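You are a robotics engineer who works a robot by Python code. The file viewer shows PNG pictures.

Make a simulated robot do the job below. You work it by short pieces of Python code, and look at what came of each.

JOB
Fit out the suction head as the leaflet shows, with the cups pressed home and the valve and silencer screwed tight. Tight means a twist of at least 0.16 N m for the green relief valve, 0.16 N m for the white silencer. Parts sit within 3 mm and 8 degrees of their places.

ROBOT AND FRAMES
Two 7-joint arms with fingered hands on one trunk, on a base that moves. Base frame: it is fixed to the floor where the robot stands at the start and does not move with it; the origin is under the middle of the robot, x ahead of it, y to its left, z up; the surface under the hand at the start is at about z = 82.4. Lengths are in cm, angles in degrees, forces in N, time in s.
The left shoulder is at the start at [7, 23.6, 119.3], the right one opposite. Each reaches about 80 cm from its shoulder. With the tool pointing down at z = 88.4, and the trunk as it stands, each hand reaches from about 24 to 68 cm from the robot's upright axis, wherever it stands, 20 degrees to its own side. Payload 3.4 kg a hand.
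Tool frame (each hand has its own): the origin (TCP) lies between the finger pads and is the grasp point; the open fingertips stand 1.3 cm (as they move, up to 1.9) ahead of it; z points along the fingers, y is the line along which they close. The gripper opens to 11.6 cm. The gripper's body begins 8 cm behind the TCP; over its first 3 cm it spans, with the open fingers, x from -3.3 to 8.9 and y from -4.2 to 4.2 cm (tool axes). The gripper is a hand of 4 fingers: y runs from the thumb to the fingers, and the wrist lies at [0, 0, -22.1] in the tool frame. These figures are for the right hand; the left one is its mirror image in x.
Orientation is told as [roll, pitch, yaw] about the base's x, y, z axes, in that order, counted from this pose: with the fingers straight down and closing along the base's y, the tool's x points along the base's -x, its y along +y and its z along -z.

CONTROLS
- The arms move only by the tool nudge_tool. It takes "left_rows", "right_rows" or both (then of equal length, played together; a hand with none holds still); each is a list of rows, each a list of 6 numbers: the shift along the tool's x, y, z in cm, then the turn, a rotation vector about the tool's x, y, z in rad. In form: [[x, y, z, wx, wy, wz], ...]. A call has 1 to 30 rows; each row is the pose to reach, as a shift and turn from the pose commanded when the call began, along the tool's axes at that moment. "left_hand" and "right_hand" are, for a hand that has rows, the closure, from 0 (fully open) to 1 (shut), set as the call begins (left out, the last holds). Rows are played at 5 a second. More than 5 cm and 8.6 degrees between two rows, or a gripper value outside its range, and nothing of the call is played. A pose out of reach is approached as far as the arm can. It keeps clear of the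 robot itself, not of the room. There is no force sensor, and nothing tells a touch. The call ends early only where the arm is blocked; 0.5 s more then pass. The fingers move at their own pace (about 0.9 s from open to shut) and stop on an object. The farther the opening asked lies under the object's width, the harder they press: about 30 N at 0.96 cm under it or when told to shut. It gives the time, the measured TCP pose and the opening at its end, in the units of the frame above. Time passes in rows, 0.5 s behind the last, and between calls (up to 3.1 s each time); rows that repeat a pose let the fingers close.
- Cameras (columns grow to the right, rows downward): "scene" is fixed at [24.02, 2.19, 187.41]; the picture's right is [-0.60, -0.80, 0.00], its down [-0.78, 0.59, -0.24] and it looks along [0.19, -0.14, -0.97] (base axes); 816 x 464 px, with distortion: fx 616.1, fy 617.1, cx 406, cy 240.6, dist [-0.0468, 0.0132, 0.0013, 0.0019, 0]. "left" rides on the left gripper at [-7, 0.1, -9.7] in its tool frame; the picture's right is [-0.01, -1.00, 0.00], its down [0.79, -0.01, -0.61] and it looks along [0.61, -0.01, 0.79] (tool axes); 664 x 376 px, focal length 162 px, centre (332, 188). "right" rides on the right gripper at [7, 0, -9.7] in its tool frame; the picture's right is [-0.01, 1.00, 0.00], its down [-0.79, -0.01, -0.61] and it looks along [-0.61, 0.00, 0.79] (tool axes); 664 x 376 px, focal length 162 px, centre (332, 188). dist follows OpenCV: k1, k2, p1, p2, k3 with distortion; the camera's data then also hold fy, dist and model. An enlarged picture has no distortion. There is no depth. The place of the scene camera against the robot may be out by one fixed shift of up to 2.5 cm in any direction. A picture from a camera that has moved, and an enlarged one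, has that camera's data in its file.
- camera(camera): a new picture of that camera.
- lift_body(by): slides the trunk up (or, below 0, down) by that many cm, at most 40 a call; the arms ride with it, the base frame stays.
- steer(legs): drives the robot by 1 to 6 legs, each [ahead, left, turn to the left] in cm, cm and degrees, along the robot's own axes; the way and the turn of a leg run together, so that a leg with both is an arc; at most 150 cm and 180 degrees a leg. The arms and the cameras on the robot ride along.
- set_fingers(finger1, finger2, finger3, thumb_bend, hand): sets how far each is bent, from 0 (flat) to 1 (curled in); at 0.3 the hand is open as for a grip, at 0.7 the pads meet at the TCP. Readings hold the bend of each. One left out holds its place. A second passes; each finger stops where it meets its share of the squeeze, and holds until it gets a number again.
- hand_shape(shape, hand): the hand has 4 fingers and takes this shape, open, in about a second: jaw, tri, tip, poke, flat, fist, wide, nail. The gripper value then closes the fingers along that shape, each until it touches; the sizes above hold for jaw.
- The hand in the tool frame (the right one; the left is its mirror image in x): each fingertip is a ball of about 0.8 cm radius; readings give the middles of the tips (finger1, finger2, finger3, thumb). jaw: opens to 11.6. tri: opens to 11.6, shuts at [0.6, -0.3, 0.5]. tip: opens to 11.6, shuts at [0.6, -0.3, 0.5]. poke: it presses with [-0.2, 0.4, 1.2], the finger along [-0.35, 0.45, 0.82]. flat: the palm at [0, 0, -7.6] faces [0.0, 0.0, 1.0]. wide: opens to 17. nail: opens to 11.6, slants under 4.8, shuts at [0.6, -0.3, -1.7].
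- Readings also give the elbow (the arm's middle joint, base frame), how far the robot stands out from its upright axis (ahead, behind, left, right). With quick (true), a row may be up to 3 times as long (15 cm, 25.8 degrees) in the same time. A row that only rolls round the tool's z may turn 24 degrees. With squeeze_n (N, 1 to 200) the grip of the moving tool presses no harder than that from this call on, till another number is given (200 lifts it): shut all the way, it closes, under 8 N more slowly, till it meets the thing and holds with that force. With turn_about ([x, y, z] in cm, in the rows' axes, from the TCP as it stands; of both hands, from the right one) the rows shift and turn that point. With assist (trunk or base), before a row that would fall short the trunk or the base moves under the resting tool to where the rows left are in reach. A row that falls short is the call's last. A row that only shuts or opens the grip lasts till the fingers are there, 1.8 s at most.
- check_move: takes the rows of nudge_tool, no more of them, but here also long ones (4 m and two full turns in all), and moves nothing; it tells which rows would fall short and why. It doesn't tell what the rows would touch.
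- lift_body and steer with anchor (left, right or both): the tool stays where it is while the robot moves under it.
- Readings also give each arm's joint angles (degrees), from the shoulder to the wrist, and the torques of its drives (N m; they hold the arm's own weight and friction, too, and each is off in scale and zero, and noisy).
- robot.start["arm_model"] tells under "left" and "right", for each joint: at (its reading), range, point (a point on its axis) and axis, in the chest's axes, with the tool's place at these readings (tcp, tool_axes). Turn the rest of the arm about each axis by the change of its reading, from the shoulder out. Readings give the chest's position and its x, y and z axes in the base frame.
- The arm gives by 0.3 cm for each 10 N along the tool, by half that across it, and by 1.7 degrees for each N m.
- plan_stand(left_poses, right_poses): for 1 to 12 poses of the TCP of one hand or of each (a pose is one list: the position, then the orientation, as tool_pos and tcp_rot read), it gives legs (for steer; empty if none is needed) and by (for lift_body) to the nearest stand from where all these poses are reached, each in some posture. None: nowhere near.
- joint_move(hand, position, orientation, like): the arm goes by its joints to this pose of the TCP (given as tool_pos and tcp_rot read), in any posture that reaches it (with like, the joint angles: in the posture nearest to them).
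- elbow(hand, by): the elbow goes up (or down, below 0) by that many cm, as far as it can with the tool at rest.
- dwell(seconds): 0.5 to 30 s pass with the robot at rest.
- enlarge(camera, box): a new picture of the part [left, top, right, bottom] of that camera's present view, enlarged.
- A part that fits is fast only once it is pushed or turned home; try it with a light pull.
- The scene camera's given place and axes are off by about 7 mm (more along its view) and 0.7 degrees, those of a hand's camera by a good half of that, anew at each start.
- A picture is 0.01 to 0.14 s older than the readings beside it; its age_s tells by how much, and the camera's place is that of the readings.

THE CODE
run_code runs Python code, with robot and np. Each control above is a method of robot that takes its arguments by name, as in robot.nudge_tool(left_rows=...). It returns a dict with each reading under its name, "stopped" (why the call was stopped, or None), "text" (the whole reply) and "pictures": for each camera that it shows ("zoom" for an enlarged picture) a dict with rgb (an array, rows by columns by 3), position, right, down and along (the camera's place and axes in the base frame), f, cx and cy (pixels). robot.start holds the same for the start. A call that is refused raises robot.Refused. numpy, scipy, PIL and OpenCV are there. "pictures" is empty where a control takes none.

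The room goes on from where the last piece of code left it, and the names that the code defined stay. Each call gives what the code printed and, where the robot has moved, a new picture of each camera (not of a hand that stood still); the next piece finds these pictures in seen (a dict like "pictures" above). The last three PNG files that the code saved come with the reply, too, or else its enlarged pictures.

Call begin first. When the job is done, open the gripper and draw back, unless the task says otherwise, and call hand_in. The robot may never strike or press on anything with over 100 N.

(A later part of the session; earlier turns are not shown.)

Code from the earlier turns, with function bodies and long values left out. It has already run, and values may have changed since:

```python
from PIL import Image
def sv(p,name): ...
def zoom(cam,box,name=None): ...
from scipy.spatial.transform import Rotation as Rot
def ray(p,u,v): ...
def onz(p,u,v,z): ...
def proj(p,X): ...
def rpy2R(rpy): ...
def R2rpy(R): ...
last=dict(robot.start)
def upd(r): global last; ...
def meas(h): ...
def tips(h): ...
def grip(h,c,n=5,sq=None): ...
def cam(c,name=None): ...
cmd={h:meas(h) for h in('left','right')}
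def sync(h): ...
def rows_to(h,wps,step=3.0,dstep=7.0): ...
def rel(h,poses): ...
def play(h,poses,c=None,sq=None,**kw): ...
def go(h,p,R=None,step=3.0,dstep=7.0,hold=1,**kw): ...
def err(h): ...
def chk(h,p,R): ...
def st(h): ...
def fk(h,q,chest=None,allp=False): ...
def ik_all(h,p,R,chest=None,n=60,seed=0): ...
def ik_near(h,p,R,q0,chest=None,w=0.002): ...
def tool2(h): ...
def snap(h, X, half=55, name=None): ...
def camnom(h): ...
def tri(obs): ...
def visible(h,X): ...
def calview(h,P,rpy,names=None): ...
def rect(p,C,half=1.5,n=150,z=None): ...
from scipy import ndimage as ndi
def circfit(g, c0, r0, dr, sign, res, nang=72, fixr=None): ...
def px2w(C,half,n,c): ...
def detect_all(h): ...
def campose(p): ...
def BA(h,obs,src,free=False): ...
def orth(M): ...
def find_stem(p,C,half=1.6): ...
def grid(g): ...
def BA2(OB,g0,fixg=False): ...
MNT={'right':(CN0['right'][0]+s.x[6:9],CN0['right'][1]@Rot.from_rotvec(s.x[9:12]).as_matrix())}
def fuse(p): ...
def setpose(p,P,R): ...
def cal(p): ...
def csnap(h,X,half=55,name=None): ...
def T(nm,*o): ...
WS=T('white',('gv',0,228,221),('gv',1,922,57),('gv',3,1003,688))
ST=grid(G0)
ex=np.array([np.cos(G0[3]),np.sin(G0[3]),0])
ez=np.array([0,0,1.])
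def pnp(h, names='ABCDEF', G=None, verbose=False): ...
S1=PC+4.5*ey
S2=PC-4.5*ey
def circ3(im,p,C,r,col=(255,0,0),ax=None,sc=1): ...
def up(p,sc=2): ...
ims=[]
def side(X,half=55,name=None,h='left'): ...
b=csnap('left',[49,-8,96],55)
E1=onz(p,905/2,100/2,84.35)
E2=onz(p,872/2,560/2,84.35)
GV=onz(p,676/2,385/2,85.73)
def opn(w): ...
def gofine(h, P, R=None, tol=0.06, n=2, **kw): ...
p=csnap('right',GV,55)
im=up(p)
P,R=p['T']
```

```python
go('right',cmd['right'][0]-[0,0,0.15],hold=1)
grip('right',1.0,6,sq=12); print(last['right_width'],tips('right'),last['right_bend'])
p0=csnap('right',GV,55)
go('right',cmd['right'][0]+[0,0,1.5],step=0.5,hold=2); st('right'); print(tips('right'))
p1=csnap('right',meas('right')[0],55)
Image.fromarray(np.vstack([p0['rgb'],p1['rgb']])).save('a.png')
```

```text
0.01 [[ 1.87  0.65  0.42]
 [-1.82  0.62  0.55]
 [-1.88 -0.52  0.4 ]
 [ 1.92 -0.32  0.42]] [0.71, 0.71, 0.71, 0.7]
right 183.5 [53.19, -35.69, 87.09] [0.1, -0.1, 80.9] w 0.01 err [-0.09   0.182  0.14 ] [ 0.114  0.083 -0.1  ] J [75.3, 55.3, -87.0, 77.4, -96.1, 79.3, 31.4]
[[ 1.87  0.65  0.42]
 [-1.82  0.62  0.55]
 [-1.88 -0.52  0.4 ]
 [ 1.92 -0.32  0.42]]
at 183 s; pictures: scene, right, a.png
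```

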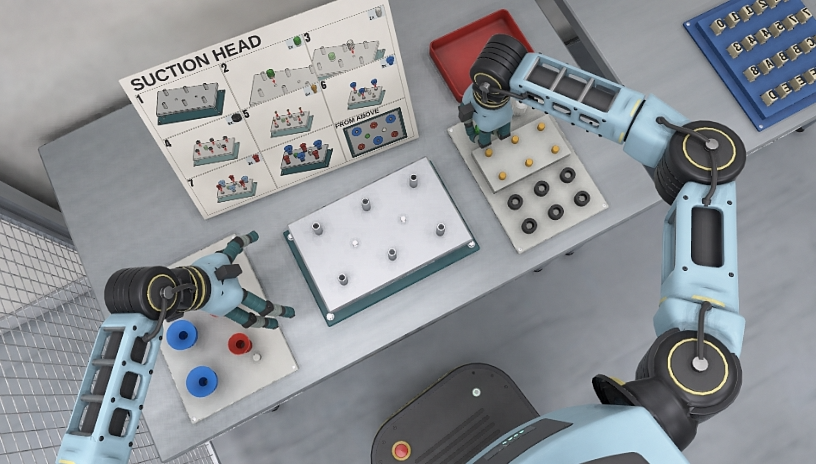

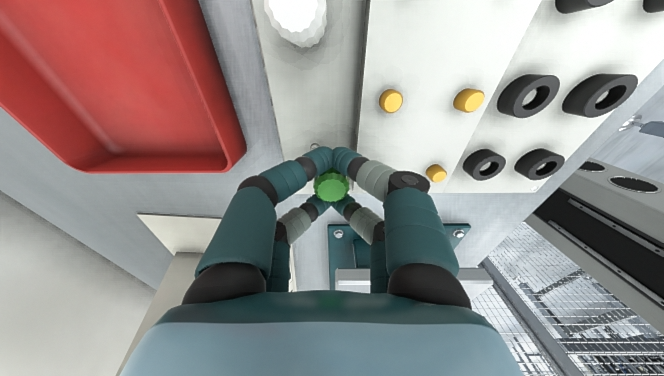

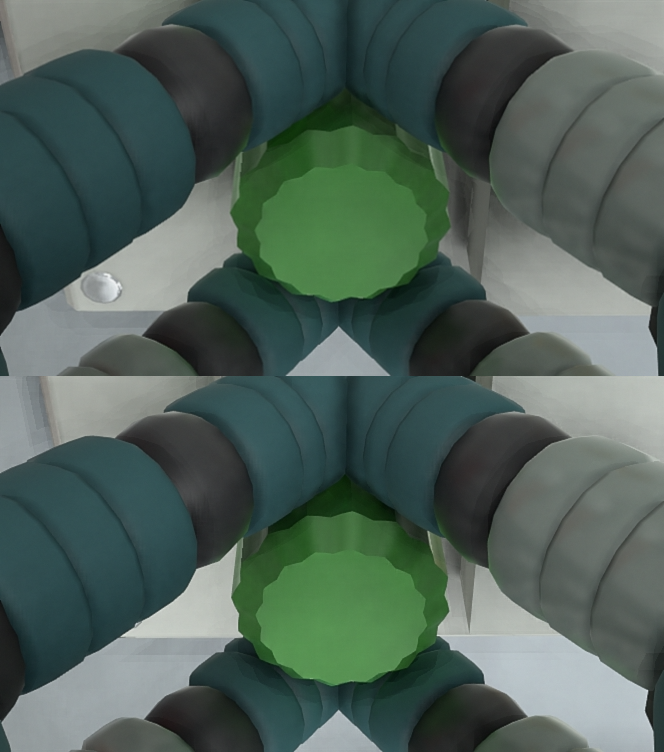

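```python
go('right',[GV[0],GV[1],97],step=2)
go('right',[S1[0],S1[1],97],step=2.5)
go('right',[S1[0],S1[1],93.6],step=1,hold=3)
Tl=pnp('left',verbose=True)
W=[]
def both(X,names='ABCDEF'):
    Tr=pnp('right',names,verbose=True)
    pl=setpose(snap('left',X,55),*Tl); return Tr,pl
for yaw in(81,171,261):
    go('right',[S1[0],S1[1],93.6],[0,0,yaw],hold=4); st('right')
    Tl=pnp('left',verbose=True)
    Tr,pl=both(S1+[0,0,1.5]); W.append((Tr,pl)); print(Tr[0],R2rpy(Tr[1]))
def crop(im,p,X,w,h_,sc):
    u,v=(proj(p,X)+.5)*sc; u=int(np.clip(u-w/2,0,im.shape[1]-w)); v=int(np.clip(v-h_/2,0,im.shape[0]-h_)); return im[v:v+h_,u:u+w]
ims=[]
for (P,R),pl in W:
    im=up(pl,3); circ3(im,pl,S1,0.4,sc=3); circ3(im,pl,P+R@[0,0,2.7],1.0,ax=R[:,2],sc=3)
    ims.append(crop(im,pl,S1+[0,0,1.8],440,700,3)[::-1,::-1])
Image.fromarray(np.hstack(ims)).save('a.png')
```

```text
pnp left ['A', 'D', 'E'] [ 0.083 -0.086  0.021] [-0.001 -0.063  0.024] res 0.002306908081938959
right 192.0 [49.2, -5.4, 93.58] [0.1, 0.0, 81.0] w 0.01 err [ 0.112 -0.117 -0.02 ] [ 0.016  0.099 -0.   ] J [80.6, 22.6, -86.2, 86.9, -98.7, 89.7, 73.1]
pnp left ['A', 'B', 'D', 'E'] [ 0.086 -0.087  0.016] [-0.02  -0.074  0.021] res 0.0018682352412797698
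pnp right ['B', 'E'] [-0.014  0.005  0.012] [ 0.     0.011 -0.048] res 0.0016755578818203887
[49.158 -5.302 93.612] [ 0.123  0.078 80.952]
right 195.5 [49.02, -5.25, 93.58] [0.2, -0.1, 171.0] w 0.01 err [-0.068  0.033 -0.02 ] [-0.182  0.13   0.   ] J [82.7, 22.6, -88.9, 87.1, -96.7, 88.1, -16.4]
pnp left ['A', 'B', 'D', 'E'] [ 0.085 -0.089  0.013] [-0.013 -0.065  0.024] res 0.0013337871152895586
pnp right ['A', 'B', 'C', 'F'] [ 0.057 -0.052  0.02 ] [ 0.006 -0.018  0.026] res 0.0021445519875769037
[49.091 -5.293 93.666] [  0.232  -0.014 170.997]
right 199.0 [49.12, -5.24, 93.65] [0.0, -0.3, -98.9] w 0.01 err [0.032 0.043 0.05 ] [-0.296  0.047  0.1  ] J [84.3, 22.3, -90.9, 86.8, -95.2, 86.8, -106.3]
pnp left ['A', 'D', 'E'] [ 0.086 -0.09   0.02 ] [-0.    -0.064  0.027] res 0.002313371145128626
pnp right ['A', 'D', 'F'] [-0.019 -0.034  0.008] [ 0.048 -0.015 -0.002] res 0.001569995160468629
[49.171 -5.201 93.644] [ -0.052  -0.157 -98.977]
at 199 s; pictures: scene, right, a.png
```

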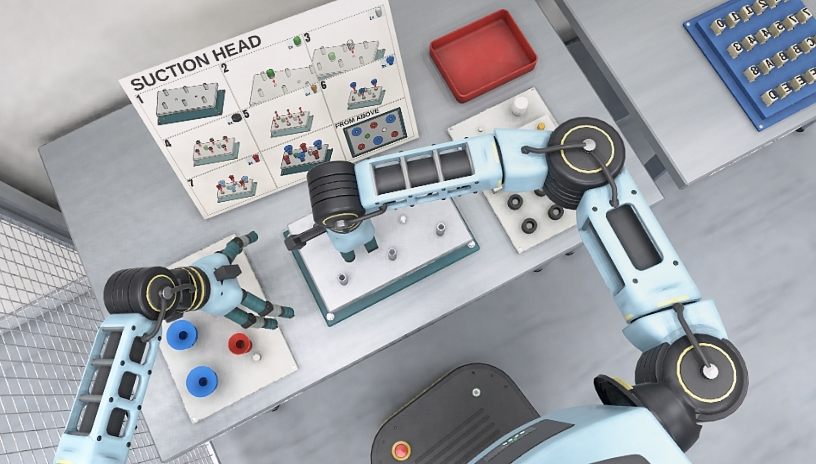

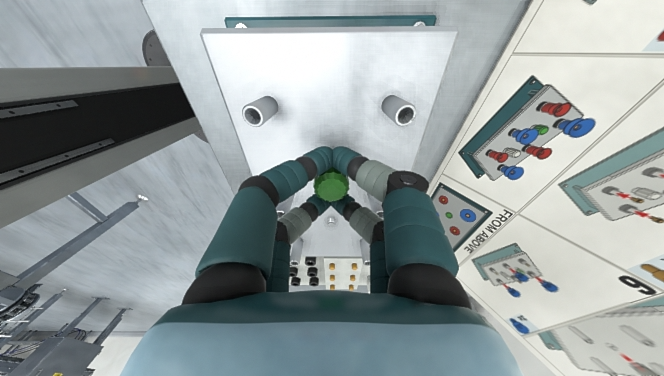

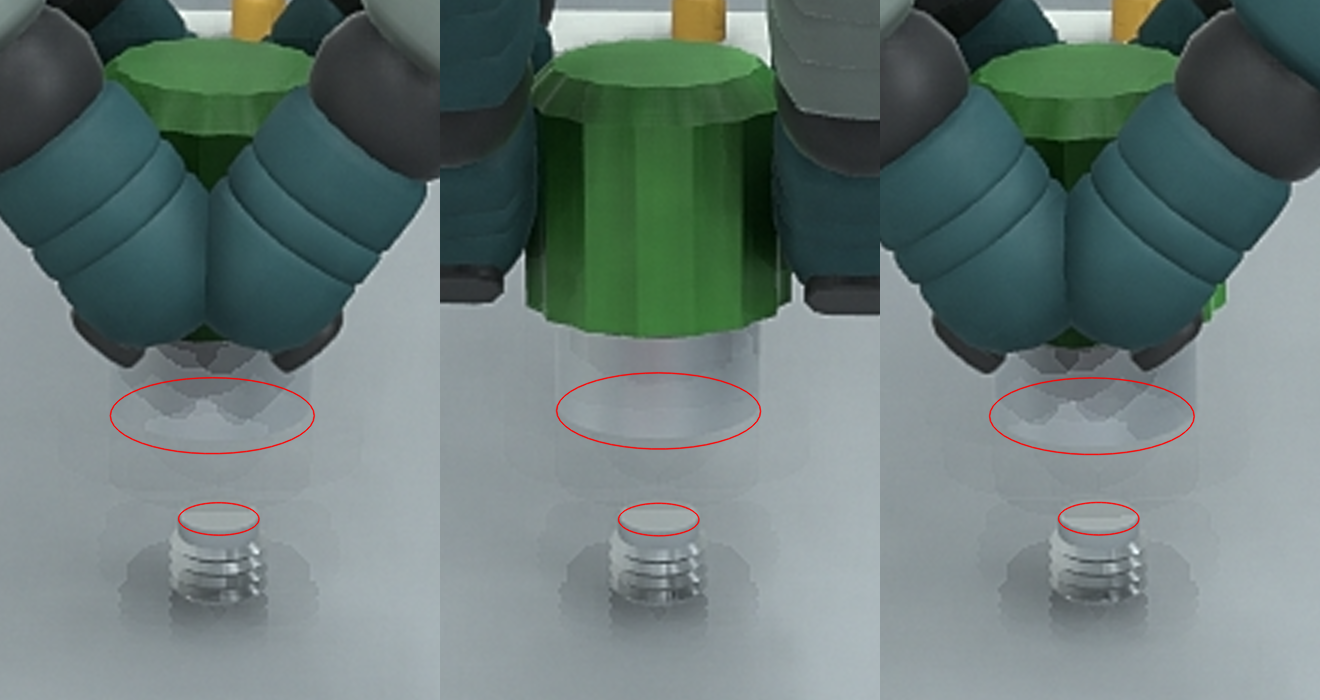

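```python
def servo(h,Pt,Rt,off=(0,0,0),names='ABCDEF',tol=0.025,n=4,zfix=True,verbose=True):
    # bring the point 'off' (tool frame) to Pt, by stems seen in the hand's camera
    if np.ndim(Rt)==1: Rt=rpy2R(Rt)
    for i in range(n+1):
        P,R=pnp(h,names); e=np.array(Pt)-(P+R@np.array(off)); er=Rot.from_matrix(Rt@R.T).as_rotvec()
        if verbose: print('  servo',i,e,np.degrees(er))
        if (np.linalg.norm(e[:2])<tol and abs(e[2])<3*tol) or i==n: break
        if np.degrees(np.linalg.norm(er))<0.35: er=er*0
        Rn=Rot.from_rotvec(er).as_matrix()
        go(h,cmd[h][0]+e-(Rn@R@np.array(off)-R@np.array(off)),Rn@cmd[h][1],hold=2)
    return P,R,e
OFF=np.array([0,0.03,2.6])
print((W[0][0][1]@[0,1,0])@ex)
go('right',[S1[0],S1[1],92.8],[0,0,312],hold=3); st('right')
P,R,e=servo('right',S1+[0,0,0.3],[0,0,312],OFF)
def tq(h): return np.array(last[h+'_joint torques'])
def lview(X,w=440,h_=600,sc=3,marks=()):
    pl=setpose(snap('left',X,55),*Tl); im=up(pl,sc)
    for m in marks: circ3(im,pl,*m,sc=sc)
    return np.ascontiguousarray(crop(im,pl,X,w,h_,sc)[::-1,::-1])
ims=[lview(S1+[0,0,1.3],330)]
for dz in(0.4,0.2,0.2):
    go('right',cmd['right'][0]-[0,0,dz],step=0.15,hold=2); P,R=pnp('right')
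    print('cmd z',cmd['right'][0][2].round(2),'foot',P+R@OFF-S1,tq('right'))
    ims.append(lview(S1+[0,0,1.3],330))
Image.fromarray(np.hstack(ims)).save('a.png')
```

```text
-0.9999975692687578
right 201.3 [49.22, -5.27, 92.84] [-0.2, -0.1, -48.2] w 0.01 err [0.132 0.013 0.04 ] [-0.208  0.082 -0.2  ] J [84.4, 22.3, -92.2, 86.6, -95.0, 85.4, -157.2]
  servo 0 [-0.09  -0.067 -0.185] [ 0.068 -0.231  0.219]
  servo 1 [ 0.047  0.048 -0.04 ] [ 0.079 -0.203  0.262]
  servo 2 [-0.054  0.01   0.04 ] [ 0.076 -0.244  0.288]
  servo 3 [ 0.067 -0.036  0.003] [-0.336 -0.029 -0.226]
  servo 4 [-0.027 -0.021 -0.007] [-0.006  0.303 -0.227]
cmd z 92.22 foot [ 0.017 -0.033 -0.107] [19.43 -0.27  5.01  0.58 -0.08  0.13  0.05]
cmd z 92.02 foot [ 0.007 -0.01  -0.179] [16.83 -0.47  4.13  1.01  0.29 -0.03  0.03]
cmd z 91.82 foot [ 0.023  0.005 -0.251] [15.14 -1.06  4.07  0.69  0.27 -0.28  0.02]
at 209 s; pictures: scene, right, a.png
```

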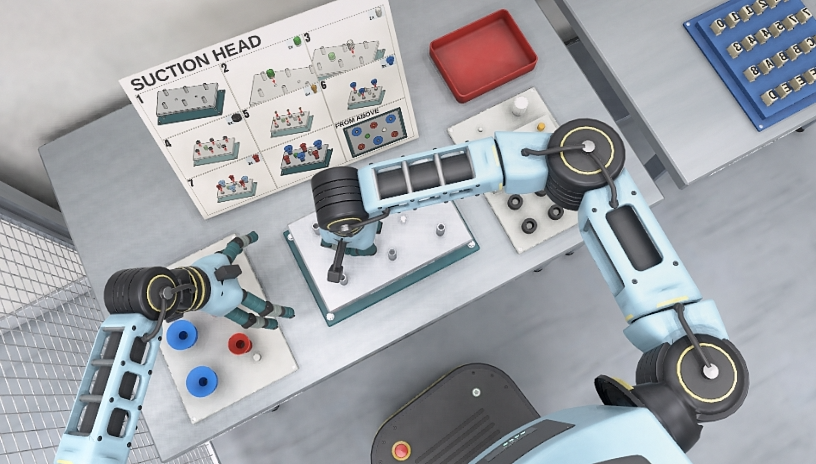

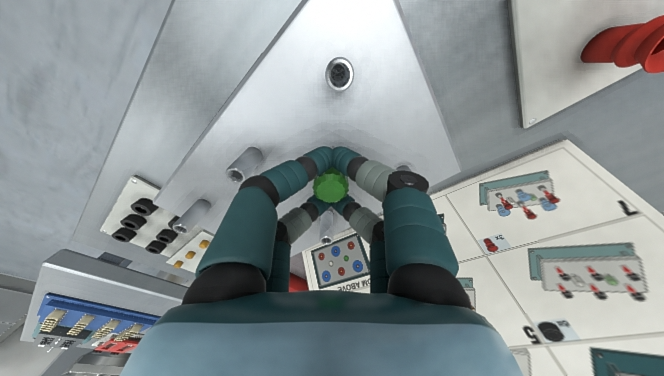

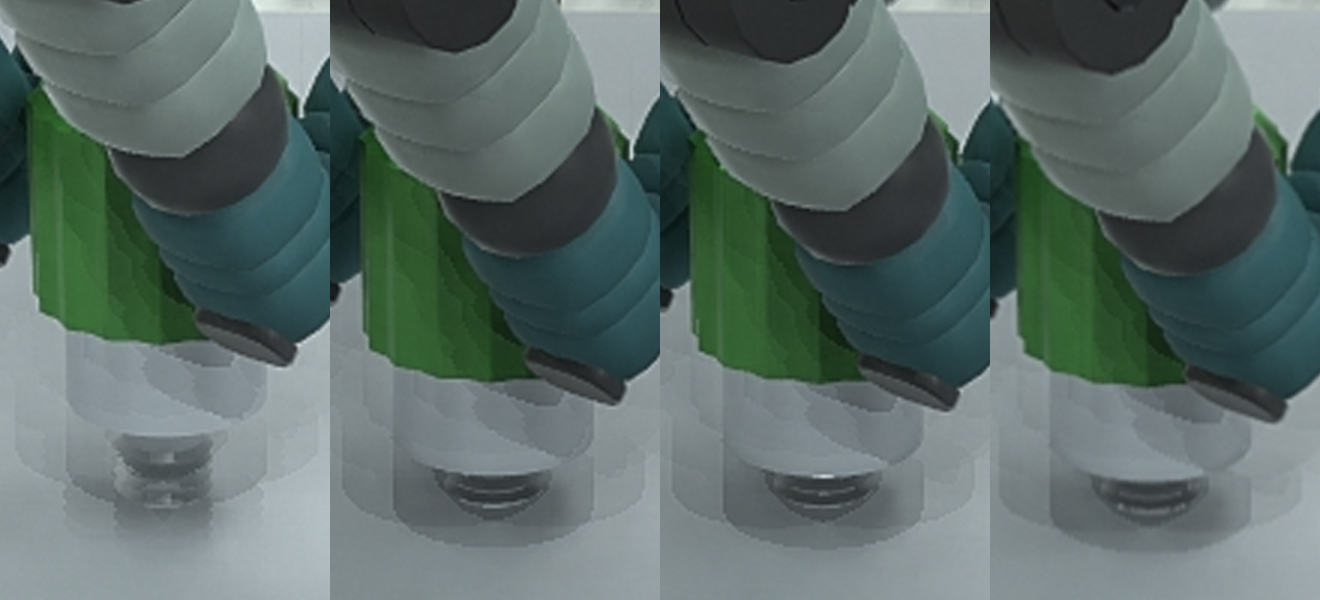

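```python
def yaw_of(h):
    y=R2rpy(cmd[h][1])[2]; j=last[h+'_joint angles'][6]
    return y
def turn(h,deg,dz=0,step=12,off=(0,0,0),hold=1,**kw):
    # turn about the upright axis through tool point off; deg<0 is clockwise from above
    p0,Rc=cmd[h]; c=p0+Rc@np.array(off,float); n=int(np.ceil(abs(deg)/step)); poses=[]
    for i in range(1,n+1):
        Rz=Rot.from_rotvec(Rc[:,2]*-np.radians(deg*i/n)).as_matrix()
        poses.append((c+Rz@(p0-c)+[0,0,dz*i/n],Rz@Rc))
    return play(h,poses+[poses[-1]]*hold,**kw)
def green_edge(im):
    f=im.astype(int); g=(f[...,1]>f[...,0]+25)&(f[...,1]>f[...,2]+25)
    return g
go('right',cmd['right'][0]+[0,0,0.1],hold=1)
ims=[]
for k in range(4):
    turn('right',-45,-0.02,step=8); P,R=pnp('right')
    print('cmd z',cmd['right'][0][2].round(2),'foot',P+R@OFF-S1,R2rpy(R),R2rpy(cmd['right'][1]),tq('right'))
    ims.append(lview(S1+[0,0,1.3],330))
Image.fromarray(np.hstack(ims)).save('a.png')
```

```text
cmd z 91.9 foot [ 0.013 -0.024 -0.293] [  0.478  -0.145 -92.486] [  0.286  -0.246 -92.938] [16.01 -0.06  4.38  1.08  0.18 -0.08  0.09]
cmd z 91.88 foot [ 0.027 -0.047 -0.328] [   0.386    0.056 -137.678] [   0.376    0.029 -137.937] [17.21 -0.03  4.43  0.29 -0.35 -0.01  0.11]
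cmd z 91.86 foot [-0.    -0.04  -0.354] [  0.201   0.094 177.336] [  0.246   0.286 177.063] [17.14 -0.07  4.09  0.5  -0.39  0.06  0.12]
cmd z 91.84 foot [-0.043 -0.044 -0.39 ] [  0.154   0.376 132.103] [ -0.029   0.376 132.063] [15.36 -0.01  3.79  1.15  0.25  0.34  0.11]
at 216 s; pictures: scene, right, a.png
```

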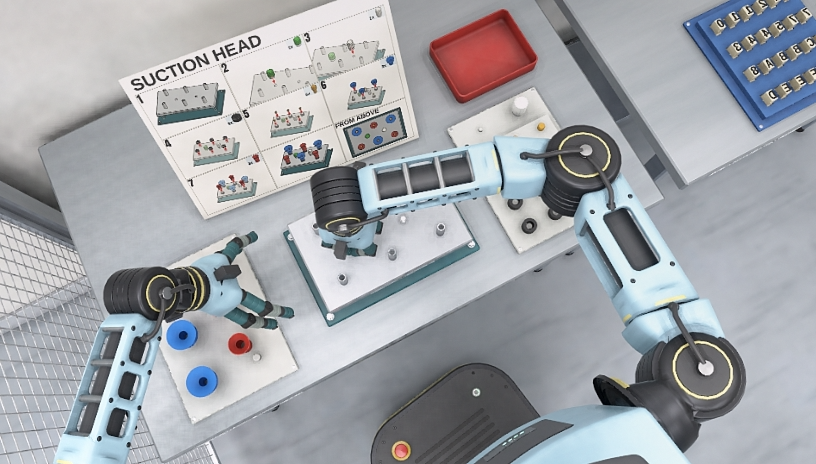

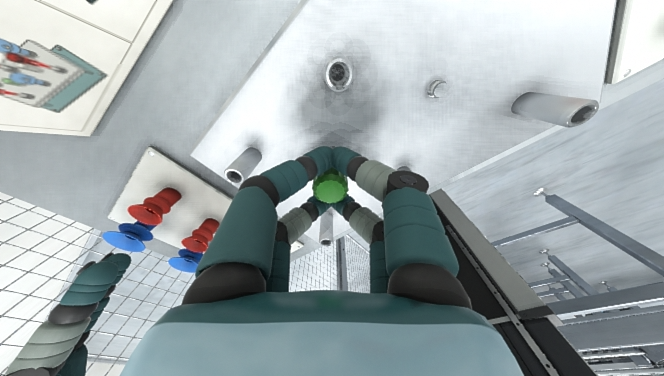

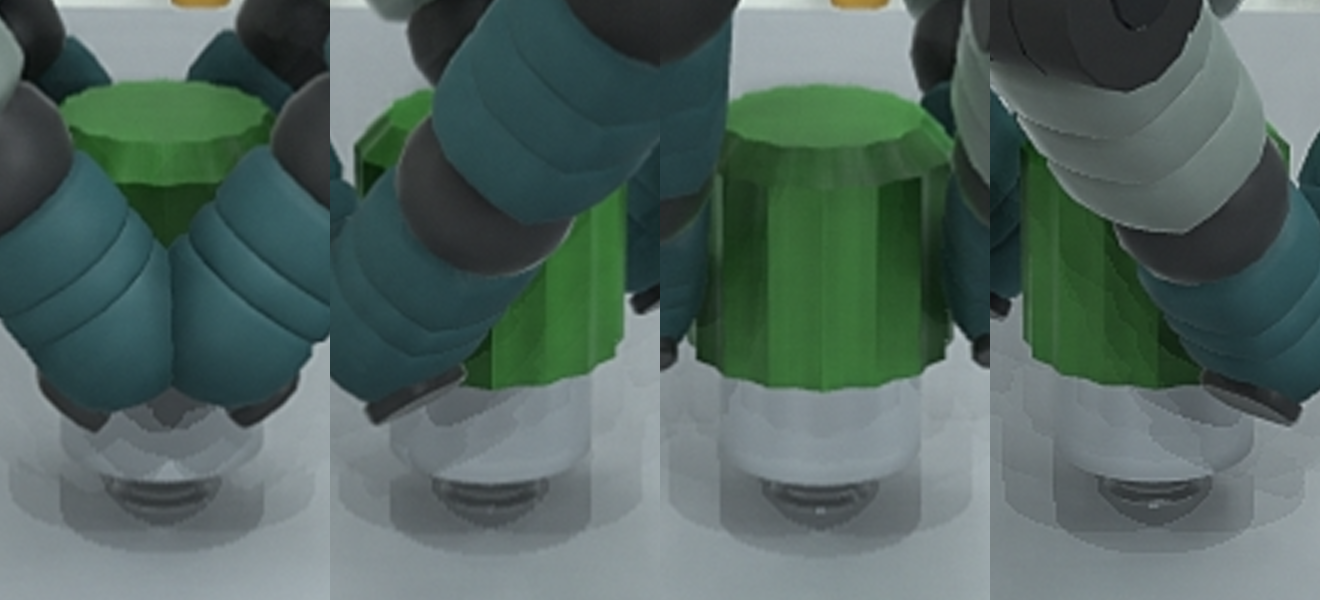

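```python
go('right',cmd['right'][0]+[0,0,0.08],hold=1)
ims=[]
for k in range(3):
    turn('right',-47,-0.02,step=8); P,R=pnp('right')
    print('cmd z',cmd['right'][0][2].round(2),'foot',P+R@OFF-S1,R2rpy(R),R2rpy(cmd['right'][1]),tq('right'))
    ims.append(lview(S1+[0,0,1.3],330))
st('right')
grip('right',opn(1.8),3); print(tq('right'),last['right_width']); P,R=pnp('right'); print(P+R@OFF-S1)
ims.append(lview(S1+[0,0,1.3],330))
Image.fromarray(np.hstack(ims)).save('a.png')
```

```text
cmd z 91.9 foot [-0.046 -0.008 -0.403] [-0.236  0.413 85.271] [-0.295  0.236 85.062] [16.33 -0.69  4.37  1.5   0.34  0.22  0.1 ]
cmd z 91.88 foot [-0.051  0.014 -0.428] [-0.423  0.224 38.198] [-0.373 -0.055 38.063] [15.48 -0.44  4.    1.97  0.81  0.47  0.1 ]
cmd z 91.86 foot [ 0.005  0.031 -0.47 ] [-0.442 -0.048 -8.964] [-0.215 -0.31  -8.937] [17.36 -0.53  4.07  2.    0.67  0.    0.06]
right 222.3 [49.1, -5.26, 91.87] [-0.4, -0.2, -9.0] w 0.01 err [0.055 0.055 0.011] [-0.166  0.138 -0.064] J [75.4, 21.9, -81.4, 86.9, -104.1, 92.5, 162.7]
[18.47 -0.41  4.78  1.57  0.08  0.04  0.04] 1.8
[-0.026  0.042 -0.57 ]
at 224 s; pictures: scene, right, a.png
```

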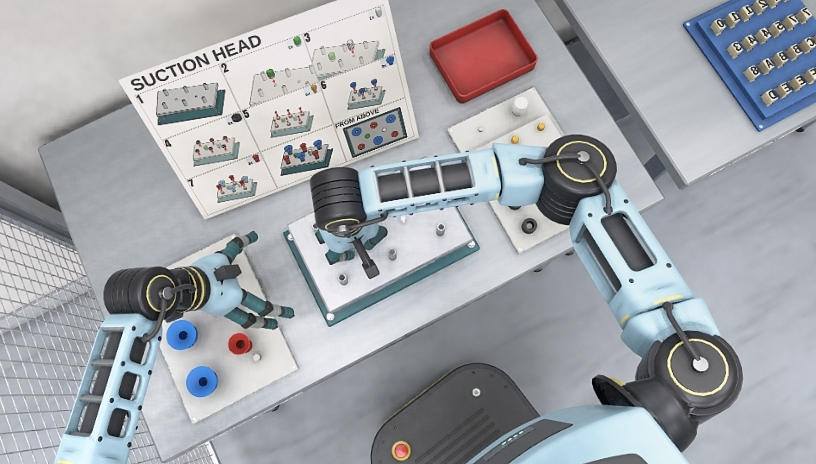

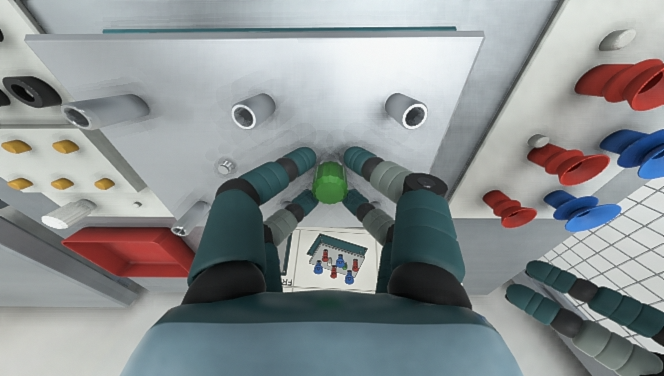

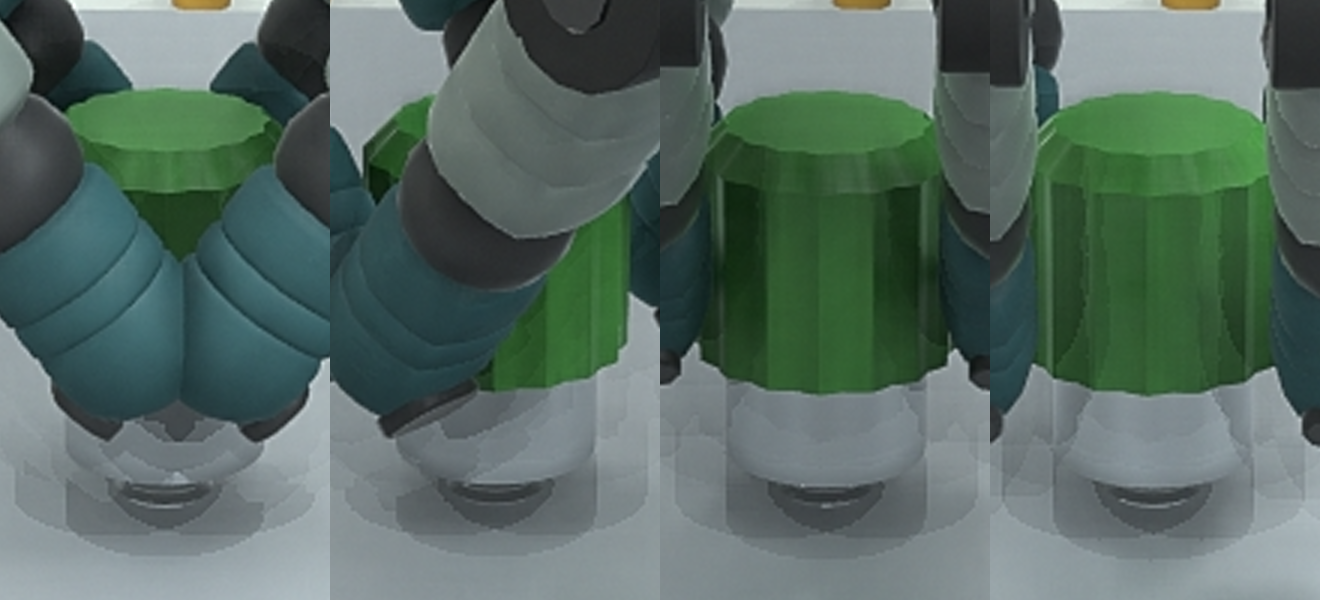

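```python
def top_z(S,col='g',r=1.0):
    # height of the knob from its lower front edge / top back edge in the left camera
    pl=setpose(snap('left',S+[0,0,1.5],55),*Tl); d=S-pl['position']; d[2]=0; d/=np.linalg.norm(d); t=np.cross(d,ez)
    zs=np.arange(89,95,0.005); prof=[]
    for o in np.linspace(-.15,.15,5):
        uv=np.array([proj(pl,[*(S-1.3*d+o*t)[:2],z]) for z in zs])
        f=pl['rgb'].astype('f4'); g=f[...,1]-0.5*(f[...,0]+f[...,2]) if col=='g' else f.mean(2)
        prof.append(ndi.map_coordinates(g,[uv[:,1],uv[:,0]],order=1))
    pr=ndi.gaussian_filter1d(np.mean(prof,0),3,order=1); m=(zs>89.4)&(zs<90.9)
    return zs[m][pr[m].argmax()]
print('skirt z',top_z(S1))
def stroke(S,z,y0=312,y1=-9,chunk=40,lim=0.2,sq=12,pitch=0.15,log=True):
    ycur=(R2rpy(cmd['right'][1])[2]+30)%360-30
    go('right',[S[0]+BIAS[0],S[1]+BIAS[1],z],[0,0,ycur],hold=0)
    turn('right',y0+6-ycur,step=20); t_ccw=tq('right')[6]
    turn('right',-6,step=6); t0=tq('right')[6]
    grip('right',1.0,3,sq=sq); out=[]; y=y0
    while y>y1+1:
        d=min(chunk,y-y1); turn('right',-d,-pitch*d/360,step=10,hold=0); y-=d
        t=tq('right')[6]; out.append((int(y),float(t),float(round(err('right')[1][2],1))))
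        if t-t0>lim: break
    print('free ccw/cw',t_ccw,t0,out,'J1',tq('right')[0]); return y
BIAS=np.array([-0.03,-0.02])
stroke(S1,91.75)
grip('right',opn(1.8),3); print('skirt z',top_z(S1))
Image.fromarray(lview(S1+[0,0,1.3],500)).save('a.png')
```

```text
skirt z 90.6549999999985
free ccw/cw 0.0 0.08 [(272, 0.12, -0.0), (232, 0.08, -0.0), (192, 0.11, -0.0), (152, 0.1, 0.0), (112, 0.11, -0.0), (72, 0.09, -0.1), (32, 0.12, -0.1), (-8, 0.11, -0.1)] J1 17.68
skirt z 90.51999999999862
at 245 s; pictures: scene, a.png
```

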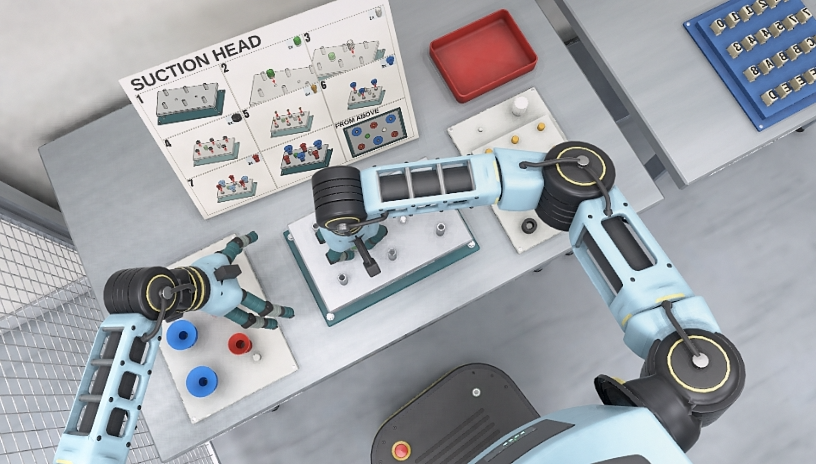

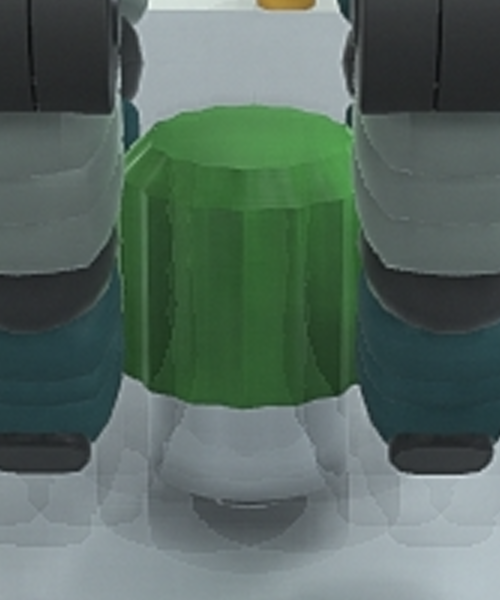

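```python
for z in(91.75,91.65):
    y=stroke(S1,z,chunk=20,lim=0.15)
    if y>-8: break
    grip('right',opn(1.8),3); print('skirt z',top_z(S1))
Image.fromarray(lview(S1+[0,0,1.3],500)).save('a.png')
```

```text
free ccw/cw 0.01 0.1 [(292, 0.11, 0.1), (272, 0.11, 0.2), (252, 0.09, 0.2), (232, 0.1, 0.1), (212, 0.1, 0.2), (192, 0.08, 0.1), (172, 0.08, 0.1), (152, 0.11, 0.1), (132, 0.12, 0.0), (112, 0.14, 0.1), (92, 0.13, 0.1), (72, 0.12, 0.2), (52, 0.11, 0.2), (32, 0.08, 0.1), (12, 0.1, 0.1), (-8, 0.09, 0.2)] J1 19.11
skirt z 90.38499999999874
free ccw/cw 0.01 0.07 [(292, 0.07, 0.3), (272, 0.11, 0.2), (252, 0.11, 0.1), (232, 0.09, 0.1), (212, 0.11, 0.1), (192, 0.13, 0.1), (172, 0.09, -0.2), (152, 0.11, 0.2), (132, 0.12, 0.1), (112, 0.11, 0.2), (92, 0.13, -0.0), (72, 0.07, -0.0), (52, 0.1, 0.2), (32, 0.12, 0.1), (12, 0.07, 0.1), (-8, 0.11, 0.1)] J1 18.08
skirt z 90.26499999999885
at 299 s; pictures: scene, a.png
```

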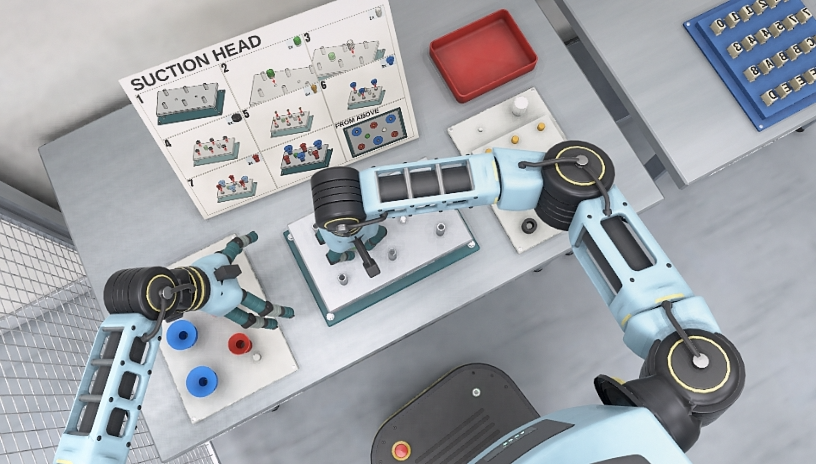

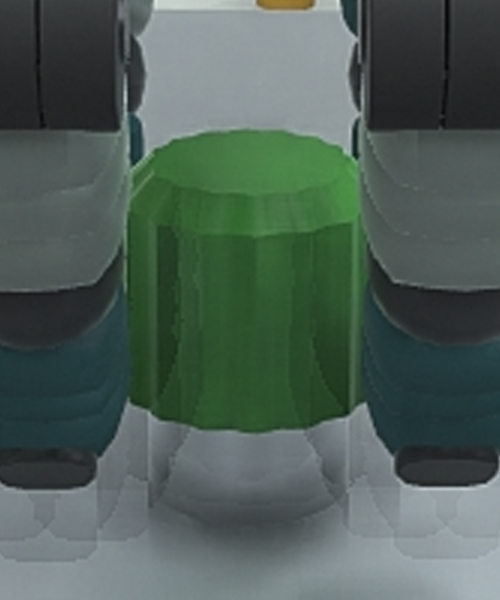

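```python
y=stroke(S1,91.55,chunk=15,lim=0.13)
print(y,tq('right'))
Image.fromarray(lview(S1+[0,0,1.3],500)).save('a.png')
```

```text
free ccw/cw 0.04 0.08 [(297, 0.1, -0.1), (282, 0.12, -0.1), (267, 0.1, 0.1), (252, 0.12, 0.1), (237, 0.09, 0.3), (222, 0.1, -0.1), (207, 0.12, -0.1), (192, 0.1, 0.1), (177, 0.09, 0.1), (162, 0.1, -0.2), (147, 0.11, 0.0), (132, 0.14, 0.0), (117, 0.14, 0.1), (102, 0.13, 0.0), (87, 0.15, 0.1), (72, 0.09, -0.1), (57, 0.14, 0.1), (42, 0.14, 0.2), (27, 0.13, -0.0), (12, 0.15, 0.1), (-3, 0.16, -0.0), (-9, 0.14, 0.3)] J1 18.68
-9 [18.68 -0.79  5.08  1.49 -0.19 -0.07  0.14]
at 330 s; pictures: scene, right, a.png
```

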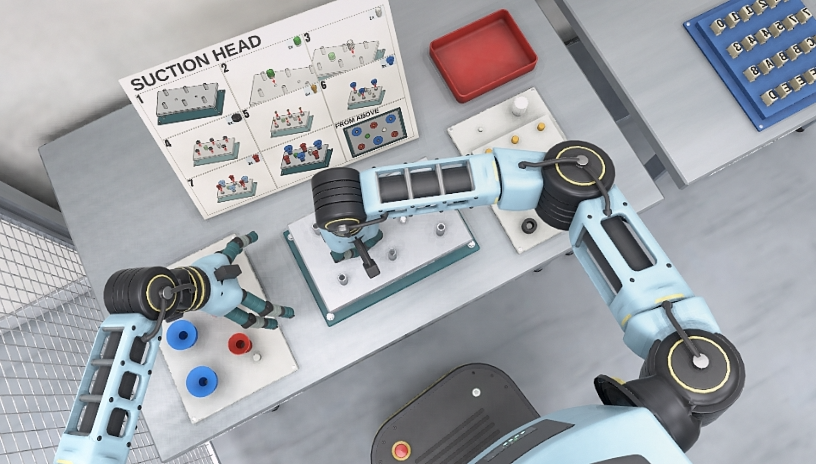

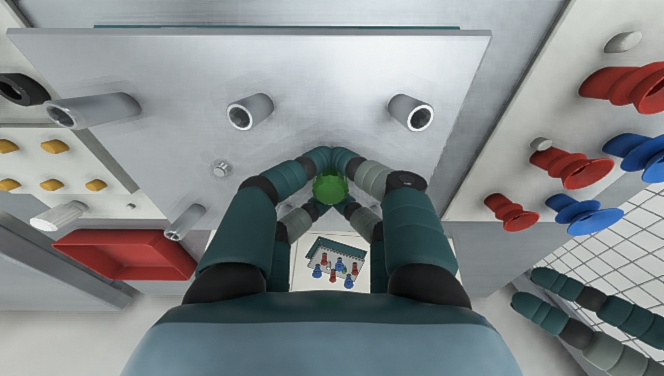

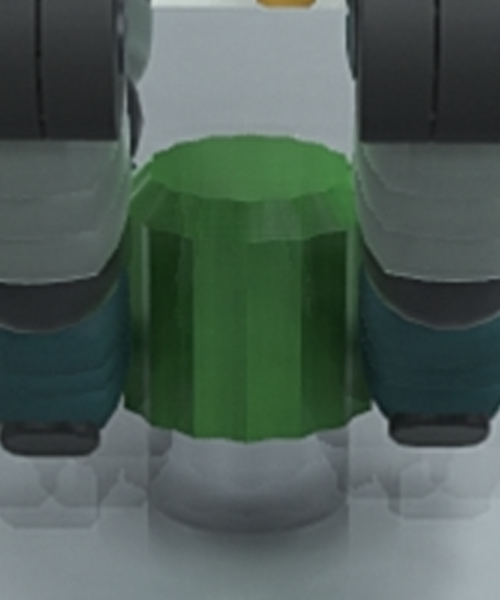

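```python
grip('right',opn(3.8),3); print('skirt z',top_z(S1))
PO=np.array([1.9,0,0.5])
def pair_pose(X,yaw,po=PO):
    R=rpy2R([0,0,yaw]); return np.array(X,float)-R@po,R
go('right',[S1[0],S1[1],94.5],[0,0,-9])
turn('right',210,step=20)
P,R=pair_pose([S1[0],S1[1],94],201); go('right',P,R)
P,R=pair_pose([S1[0],S1[1],91.15],201); go('right',P,R,step=1,hold=2)
servo('right',[S1[0],S1[1],91.15],R,PO,tol=0.04,n=2)
turn('right',-4,step=4,off=PO); T0=tq('right'); print(T0)
grip('right',1.0,5,sq=10); print(last['right_width'],tips('right'),tq('right')-T0)
ims=[lview(S1+[0,0,1.3],330)]
for k in range(6):
    turn('right',-5,step=5,off=PO); print(k,tq('right')-T0,err('right')[1])
    if k%2: ims.append(lview(S1+[0,0,1.3],330))
    if tq('right')[6]-T0[6]>0.3: break
Image.fromarray(np.hstack(ims)).save('a.png')
```

```text
skirt z 90.19499999999891
  servo 0 [-0.048  0.003  0.018] [-0.022 -0.151  0.101]
  servo 1 [-0.03   0.017  0.118] [-0.032 -0.08   0.086]
[17.76 -0.44  5.    1.25  0.04  0.05  0.09]
1.43 [[ 1.82  1.94  0.53]
 [-1.87  0.78  0.51]
 [-1.83 -0.6   0.51]
 [ 1.76 -2.07  0.54]] [ 0.73  0.47 -0.19  0.16  0.12 -0.11 -0.07]
0 [ 0.97  0.33  0.29  0.23  0.1  -0.05  0.07] [-0.056 -0.217  0.2  ]
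1 [ 0.2  -0.26  0.37  0.29  0.17 -0.07  0.09] [-0.112  0.087  0.2  ]
2 [ 0.81 -0.13  0.56  0.73  0.22 -0.31  0.12] [-0.212  0.292  0.501]
3 [ 1.12 -0.42  0.58  0.   -0.3  -0.4   0.03] [0.115 0.295 0.2  ]
4 [ 2.12  0.09  0.76 -0.75 -0.76 -0.35  0.1 ] [-0.044  0.41   0.3  ]
5 [ 1.91  0.83  0.48 -0.32 -0.6  -0.13  0.09] [ 0.195 -0.045  0.1  ]
at 347 s; pictures: scene, right, a.png
```

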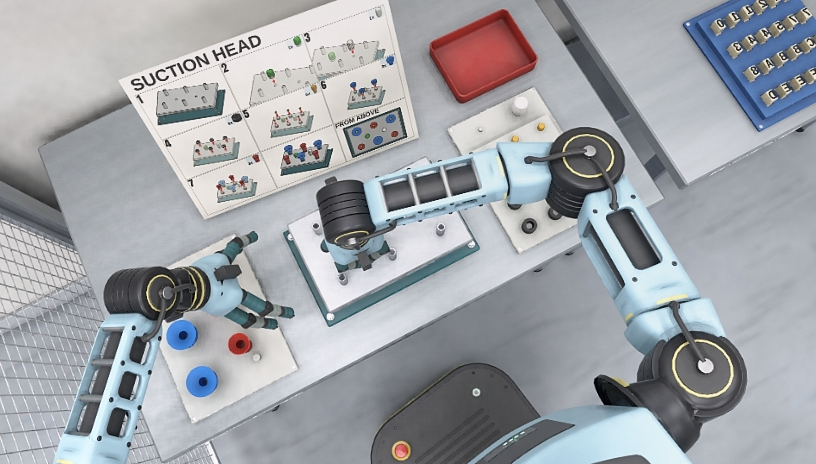

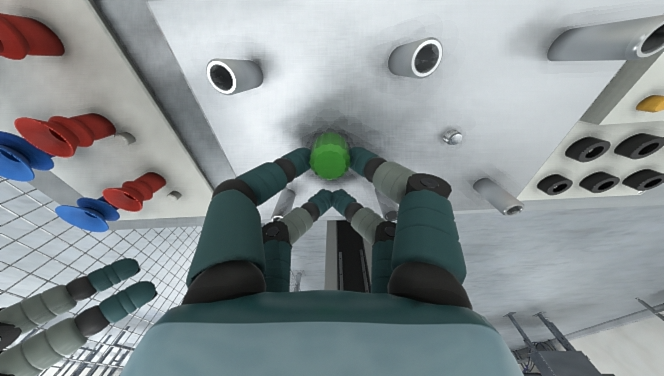

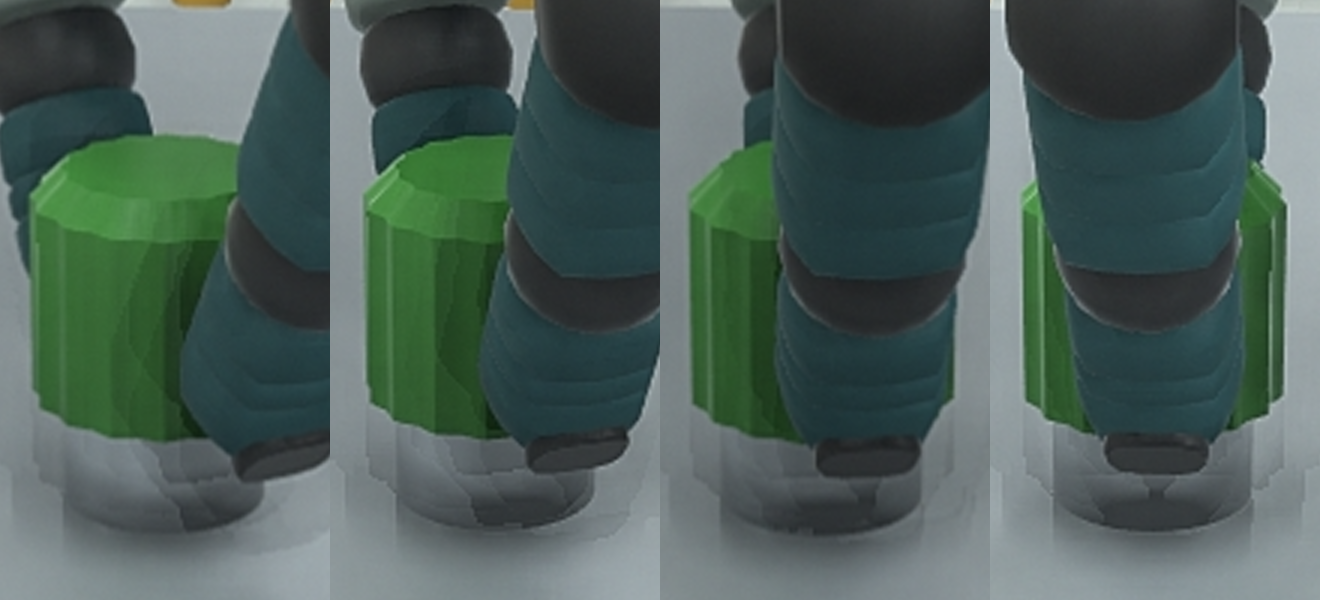

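```python
def jac(h,X):
    q=np.array(last[h+'_joint angles'],float); p,R=fk(h,q); lo=meas(h)[1].T@(np.array(X)-meas(h)[0]); J=np.zeros((6,7))
    for i in range(7):
        d=q.copy(); d[i]+=0.01; p2,R2=fk(h,d)
        J[:3,i]=((p2+R2@lo)-(p+R@lo))/100/np.radians(.01); J[3:,i]=Rot.from_matrix(R2@R.T).as_rotvec()/np.radians(.01)
    return J
SIG=np.array([0.9,0.45,0.35,0.45,0.12,0.12,0.02])
def wrench(h,X,dT):
    A=jac(h,X).T[:,[0,1,2,5]]
    w=np.linalg.lstsq(A/SIG[:,None],dT/SIG,rcond=None)[0]; return w   # force the hand exerts (N), Mz (N m)
def ribphase(S,ztop,col='g',r=1.0):
    p=csnap('right',[S[0],S[1],ztop],55); n=300; im=rect(p,[S[0],S[1],ztop],1.5,n).astype('f4')
    g=im[...,1] if col=='g' else im.mean(2)
    c,rr,rms,fr=circfit(g,(149.5,149.5),r*100,18,0,0.01,nang=288)
    a=np.arange(576)*2*np.pi/576; R_=np.arange(rr-12,rr+12,0.25)
    I=ndi.map_coordinates(g,[c[0]-np.cos(a)[:,None]*R_,c[1]-np.sin(a)[:,None]*R_],order=1)
    Gd=np.abs(ndi.gaussian_filter1d(I,4,axis=1,order=1)); rad=R_[Gd.argmax(1)]-rr; rad=np.clip(rad,-5,5)
    z=np.sum(rad*np.exp(-16j*a))/len(a)
    return round(float(-np.degrees(np.angle(z))/16%22.5),1),round(abs(z),2),im.astype('u1')
XS=np.array([S1[0],S1[1],91.15])
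ph=ribphase(S1,92.25); print(ph[:2]); ims=[ph[2]]
grip('right',1.0,4,sq=22); print(last['right_width'],tips('right'))
for k in range(6):
    turn('right',-5,step=5,off=PO); w=wrench('right',XS,tq('right')-T0); ph=ribphase(S1,92.25)
    print(k,tq('right')-T0,w,ph[:2])
    if k%2: ims.append(ph[2])
    if w[3]<-0.28: break
Image.fromarray(np.hstack(ims)).save('a.png')
```

```text
(6.7, np.float64(1.04))
1.43 [[ 1.85  1.83  0.37]
 [-1.92  0.63  0.33]
 [-1.91 -0.28  0.38]
 [ 1.86 -1.67  0.4 ]]
0 [ 2.97  0.91  0.66 -0.82 -1.04 -0.16  0.15] [ 4.184 -0.899  1.468 -0.156] (4.4, np.float64(1.22))
1 [ 2.42  0.81  0.3  -0.76 -0.81 -0.07  0.18] [ 3.205 -0.909  0.802 -0.189] (0.5, np.float64(1.2))
2 [ 2.31  0.53  0.31 -0.66 -0.78 -0.19  0.21] [ 3.257 -0.327  0.517 -0.233] (19.6, np.float64(1.2))
3 [ 2.87  0.41  0.35 -0.73 -0.61  0.    0.22] [ 2.257 -0.776  1.53  -0.23 ] (15.0, np.float64(1.28))
4 [ 2.7   0.19  0.76 -0.8  -0.77 -0.3   0.3 ] [ 3.388  0.238  1.489 -0.344] (12.9, np.float64(0.96))
at 354 s; pictures: scene, right, a.png
```

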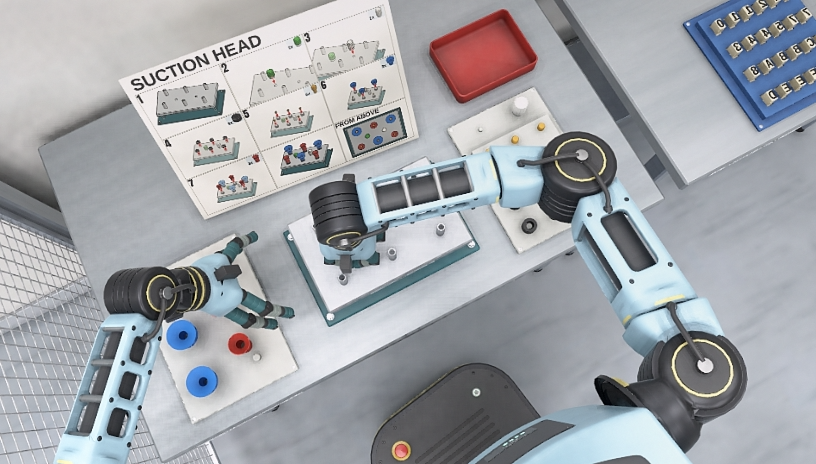

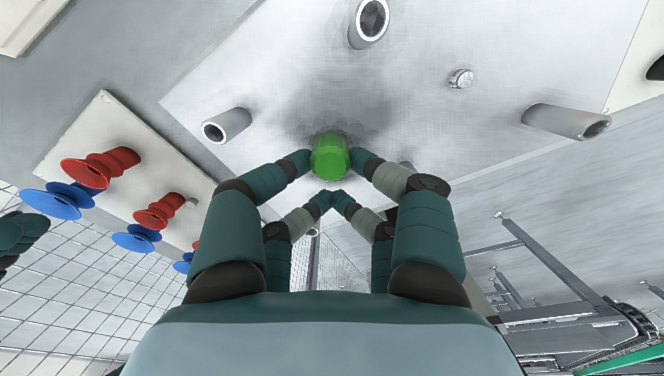

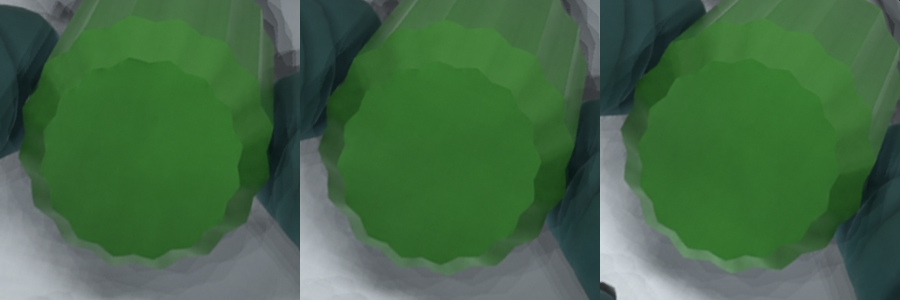

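```python
for i in range(3):
    upd(robot.dwell(seconds=0.5)); print(tq('right')-T0,wrench('right',XS,tq('right')-T0))
print(ribphase(S1,92.25)[:2])
grip('right',opn(3.8),3); print(tq('right')-T0, ribphase(S1,92.25)[:2])
go('right',cmd['right'][0]+[0,0,6],step=1.5); print('skirt',top_z(S1))
go('right',[WS[0],WS[1],97.5],[0,0,81],c=opn(1.5))
go('right',[WS[0],WS[1],89.5],hold=3,step=2); st('right')
p=csnap('right',WS,55); im=up(p); circ3(im,p,WS,1.3,sc=2); circ3(im,p,[WS[0],WS[1],82.8],1.0,sc=2); Image.fromarray(im).save('a.png')
```

```text
[ 3.09  0.51  0.7  -0.64 -0.85 -0.34  0.22] [ 3.8    0.117  1.402 -0.268]
[ 3.1   0.6   0.64 -0.57 -0.88 -0.35  0.25] [ 3.908  0.102  1.24  -0.299]
[ 2.87  0.4   0.69 -0.56 -0.88 -0.35  0.24] [ 3.865  0.198  1.281 -0.289]
(13.1, np.float64(1.17))
[ 0.48  0.08 -0.16  0.16 -0.03 -0.03 -0.03] (13.2, np.float64(0.78))
skirt 90.18499999999892
right 363.7 [53.18, -44.84, 89.3] [-0.1, -0.1, 80.9] w 1.54 err [-0.015  0.099 -0.2  ] [ 0.083 -0.114 -0.1  ] J [70.3, 59.3, -77.1, 67.0, -97.6, 82.2, 16.2]
at 364 s; pictures: scene, right, a.png
```

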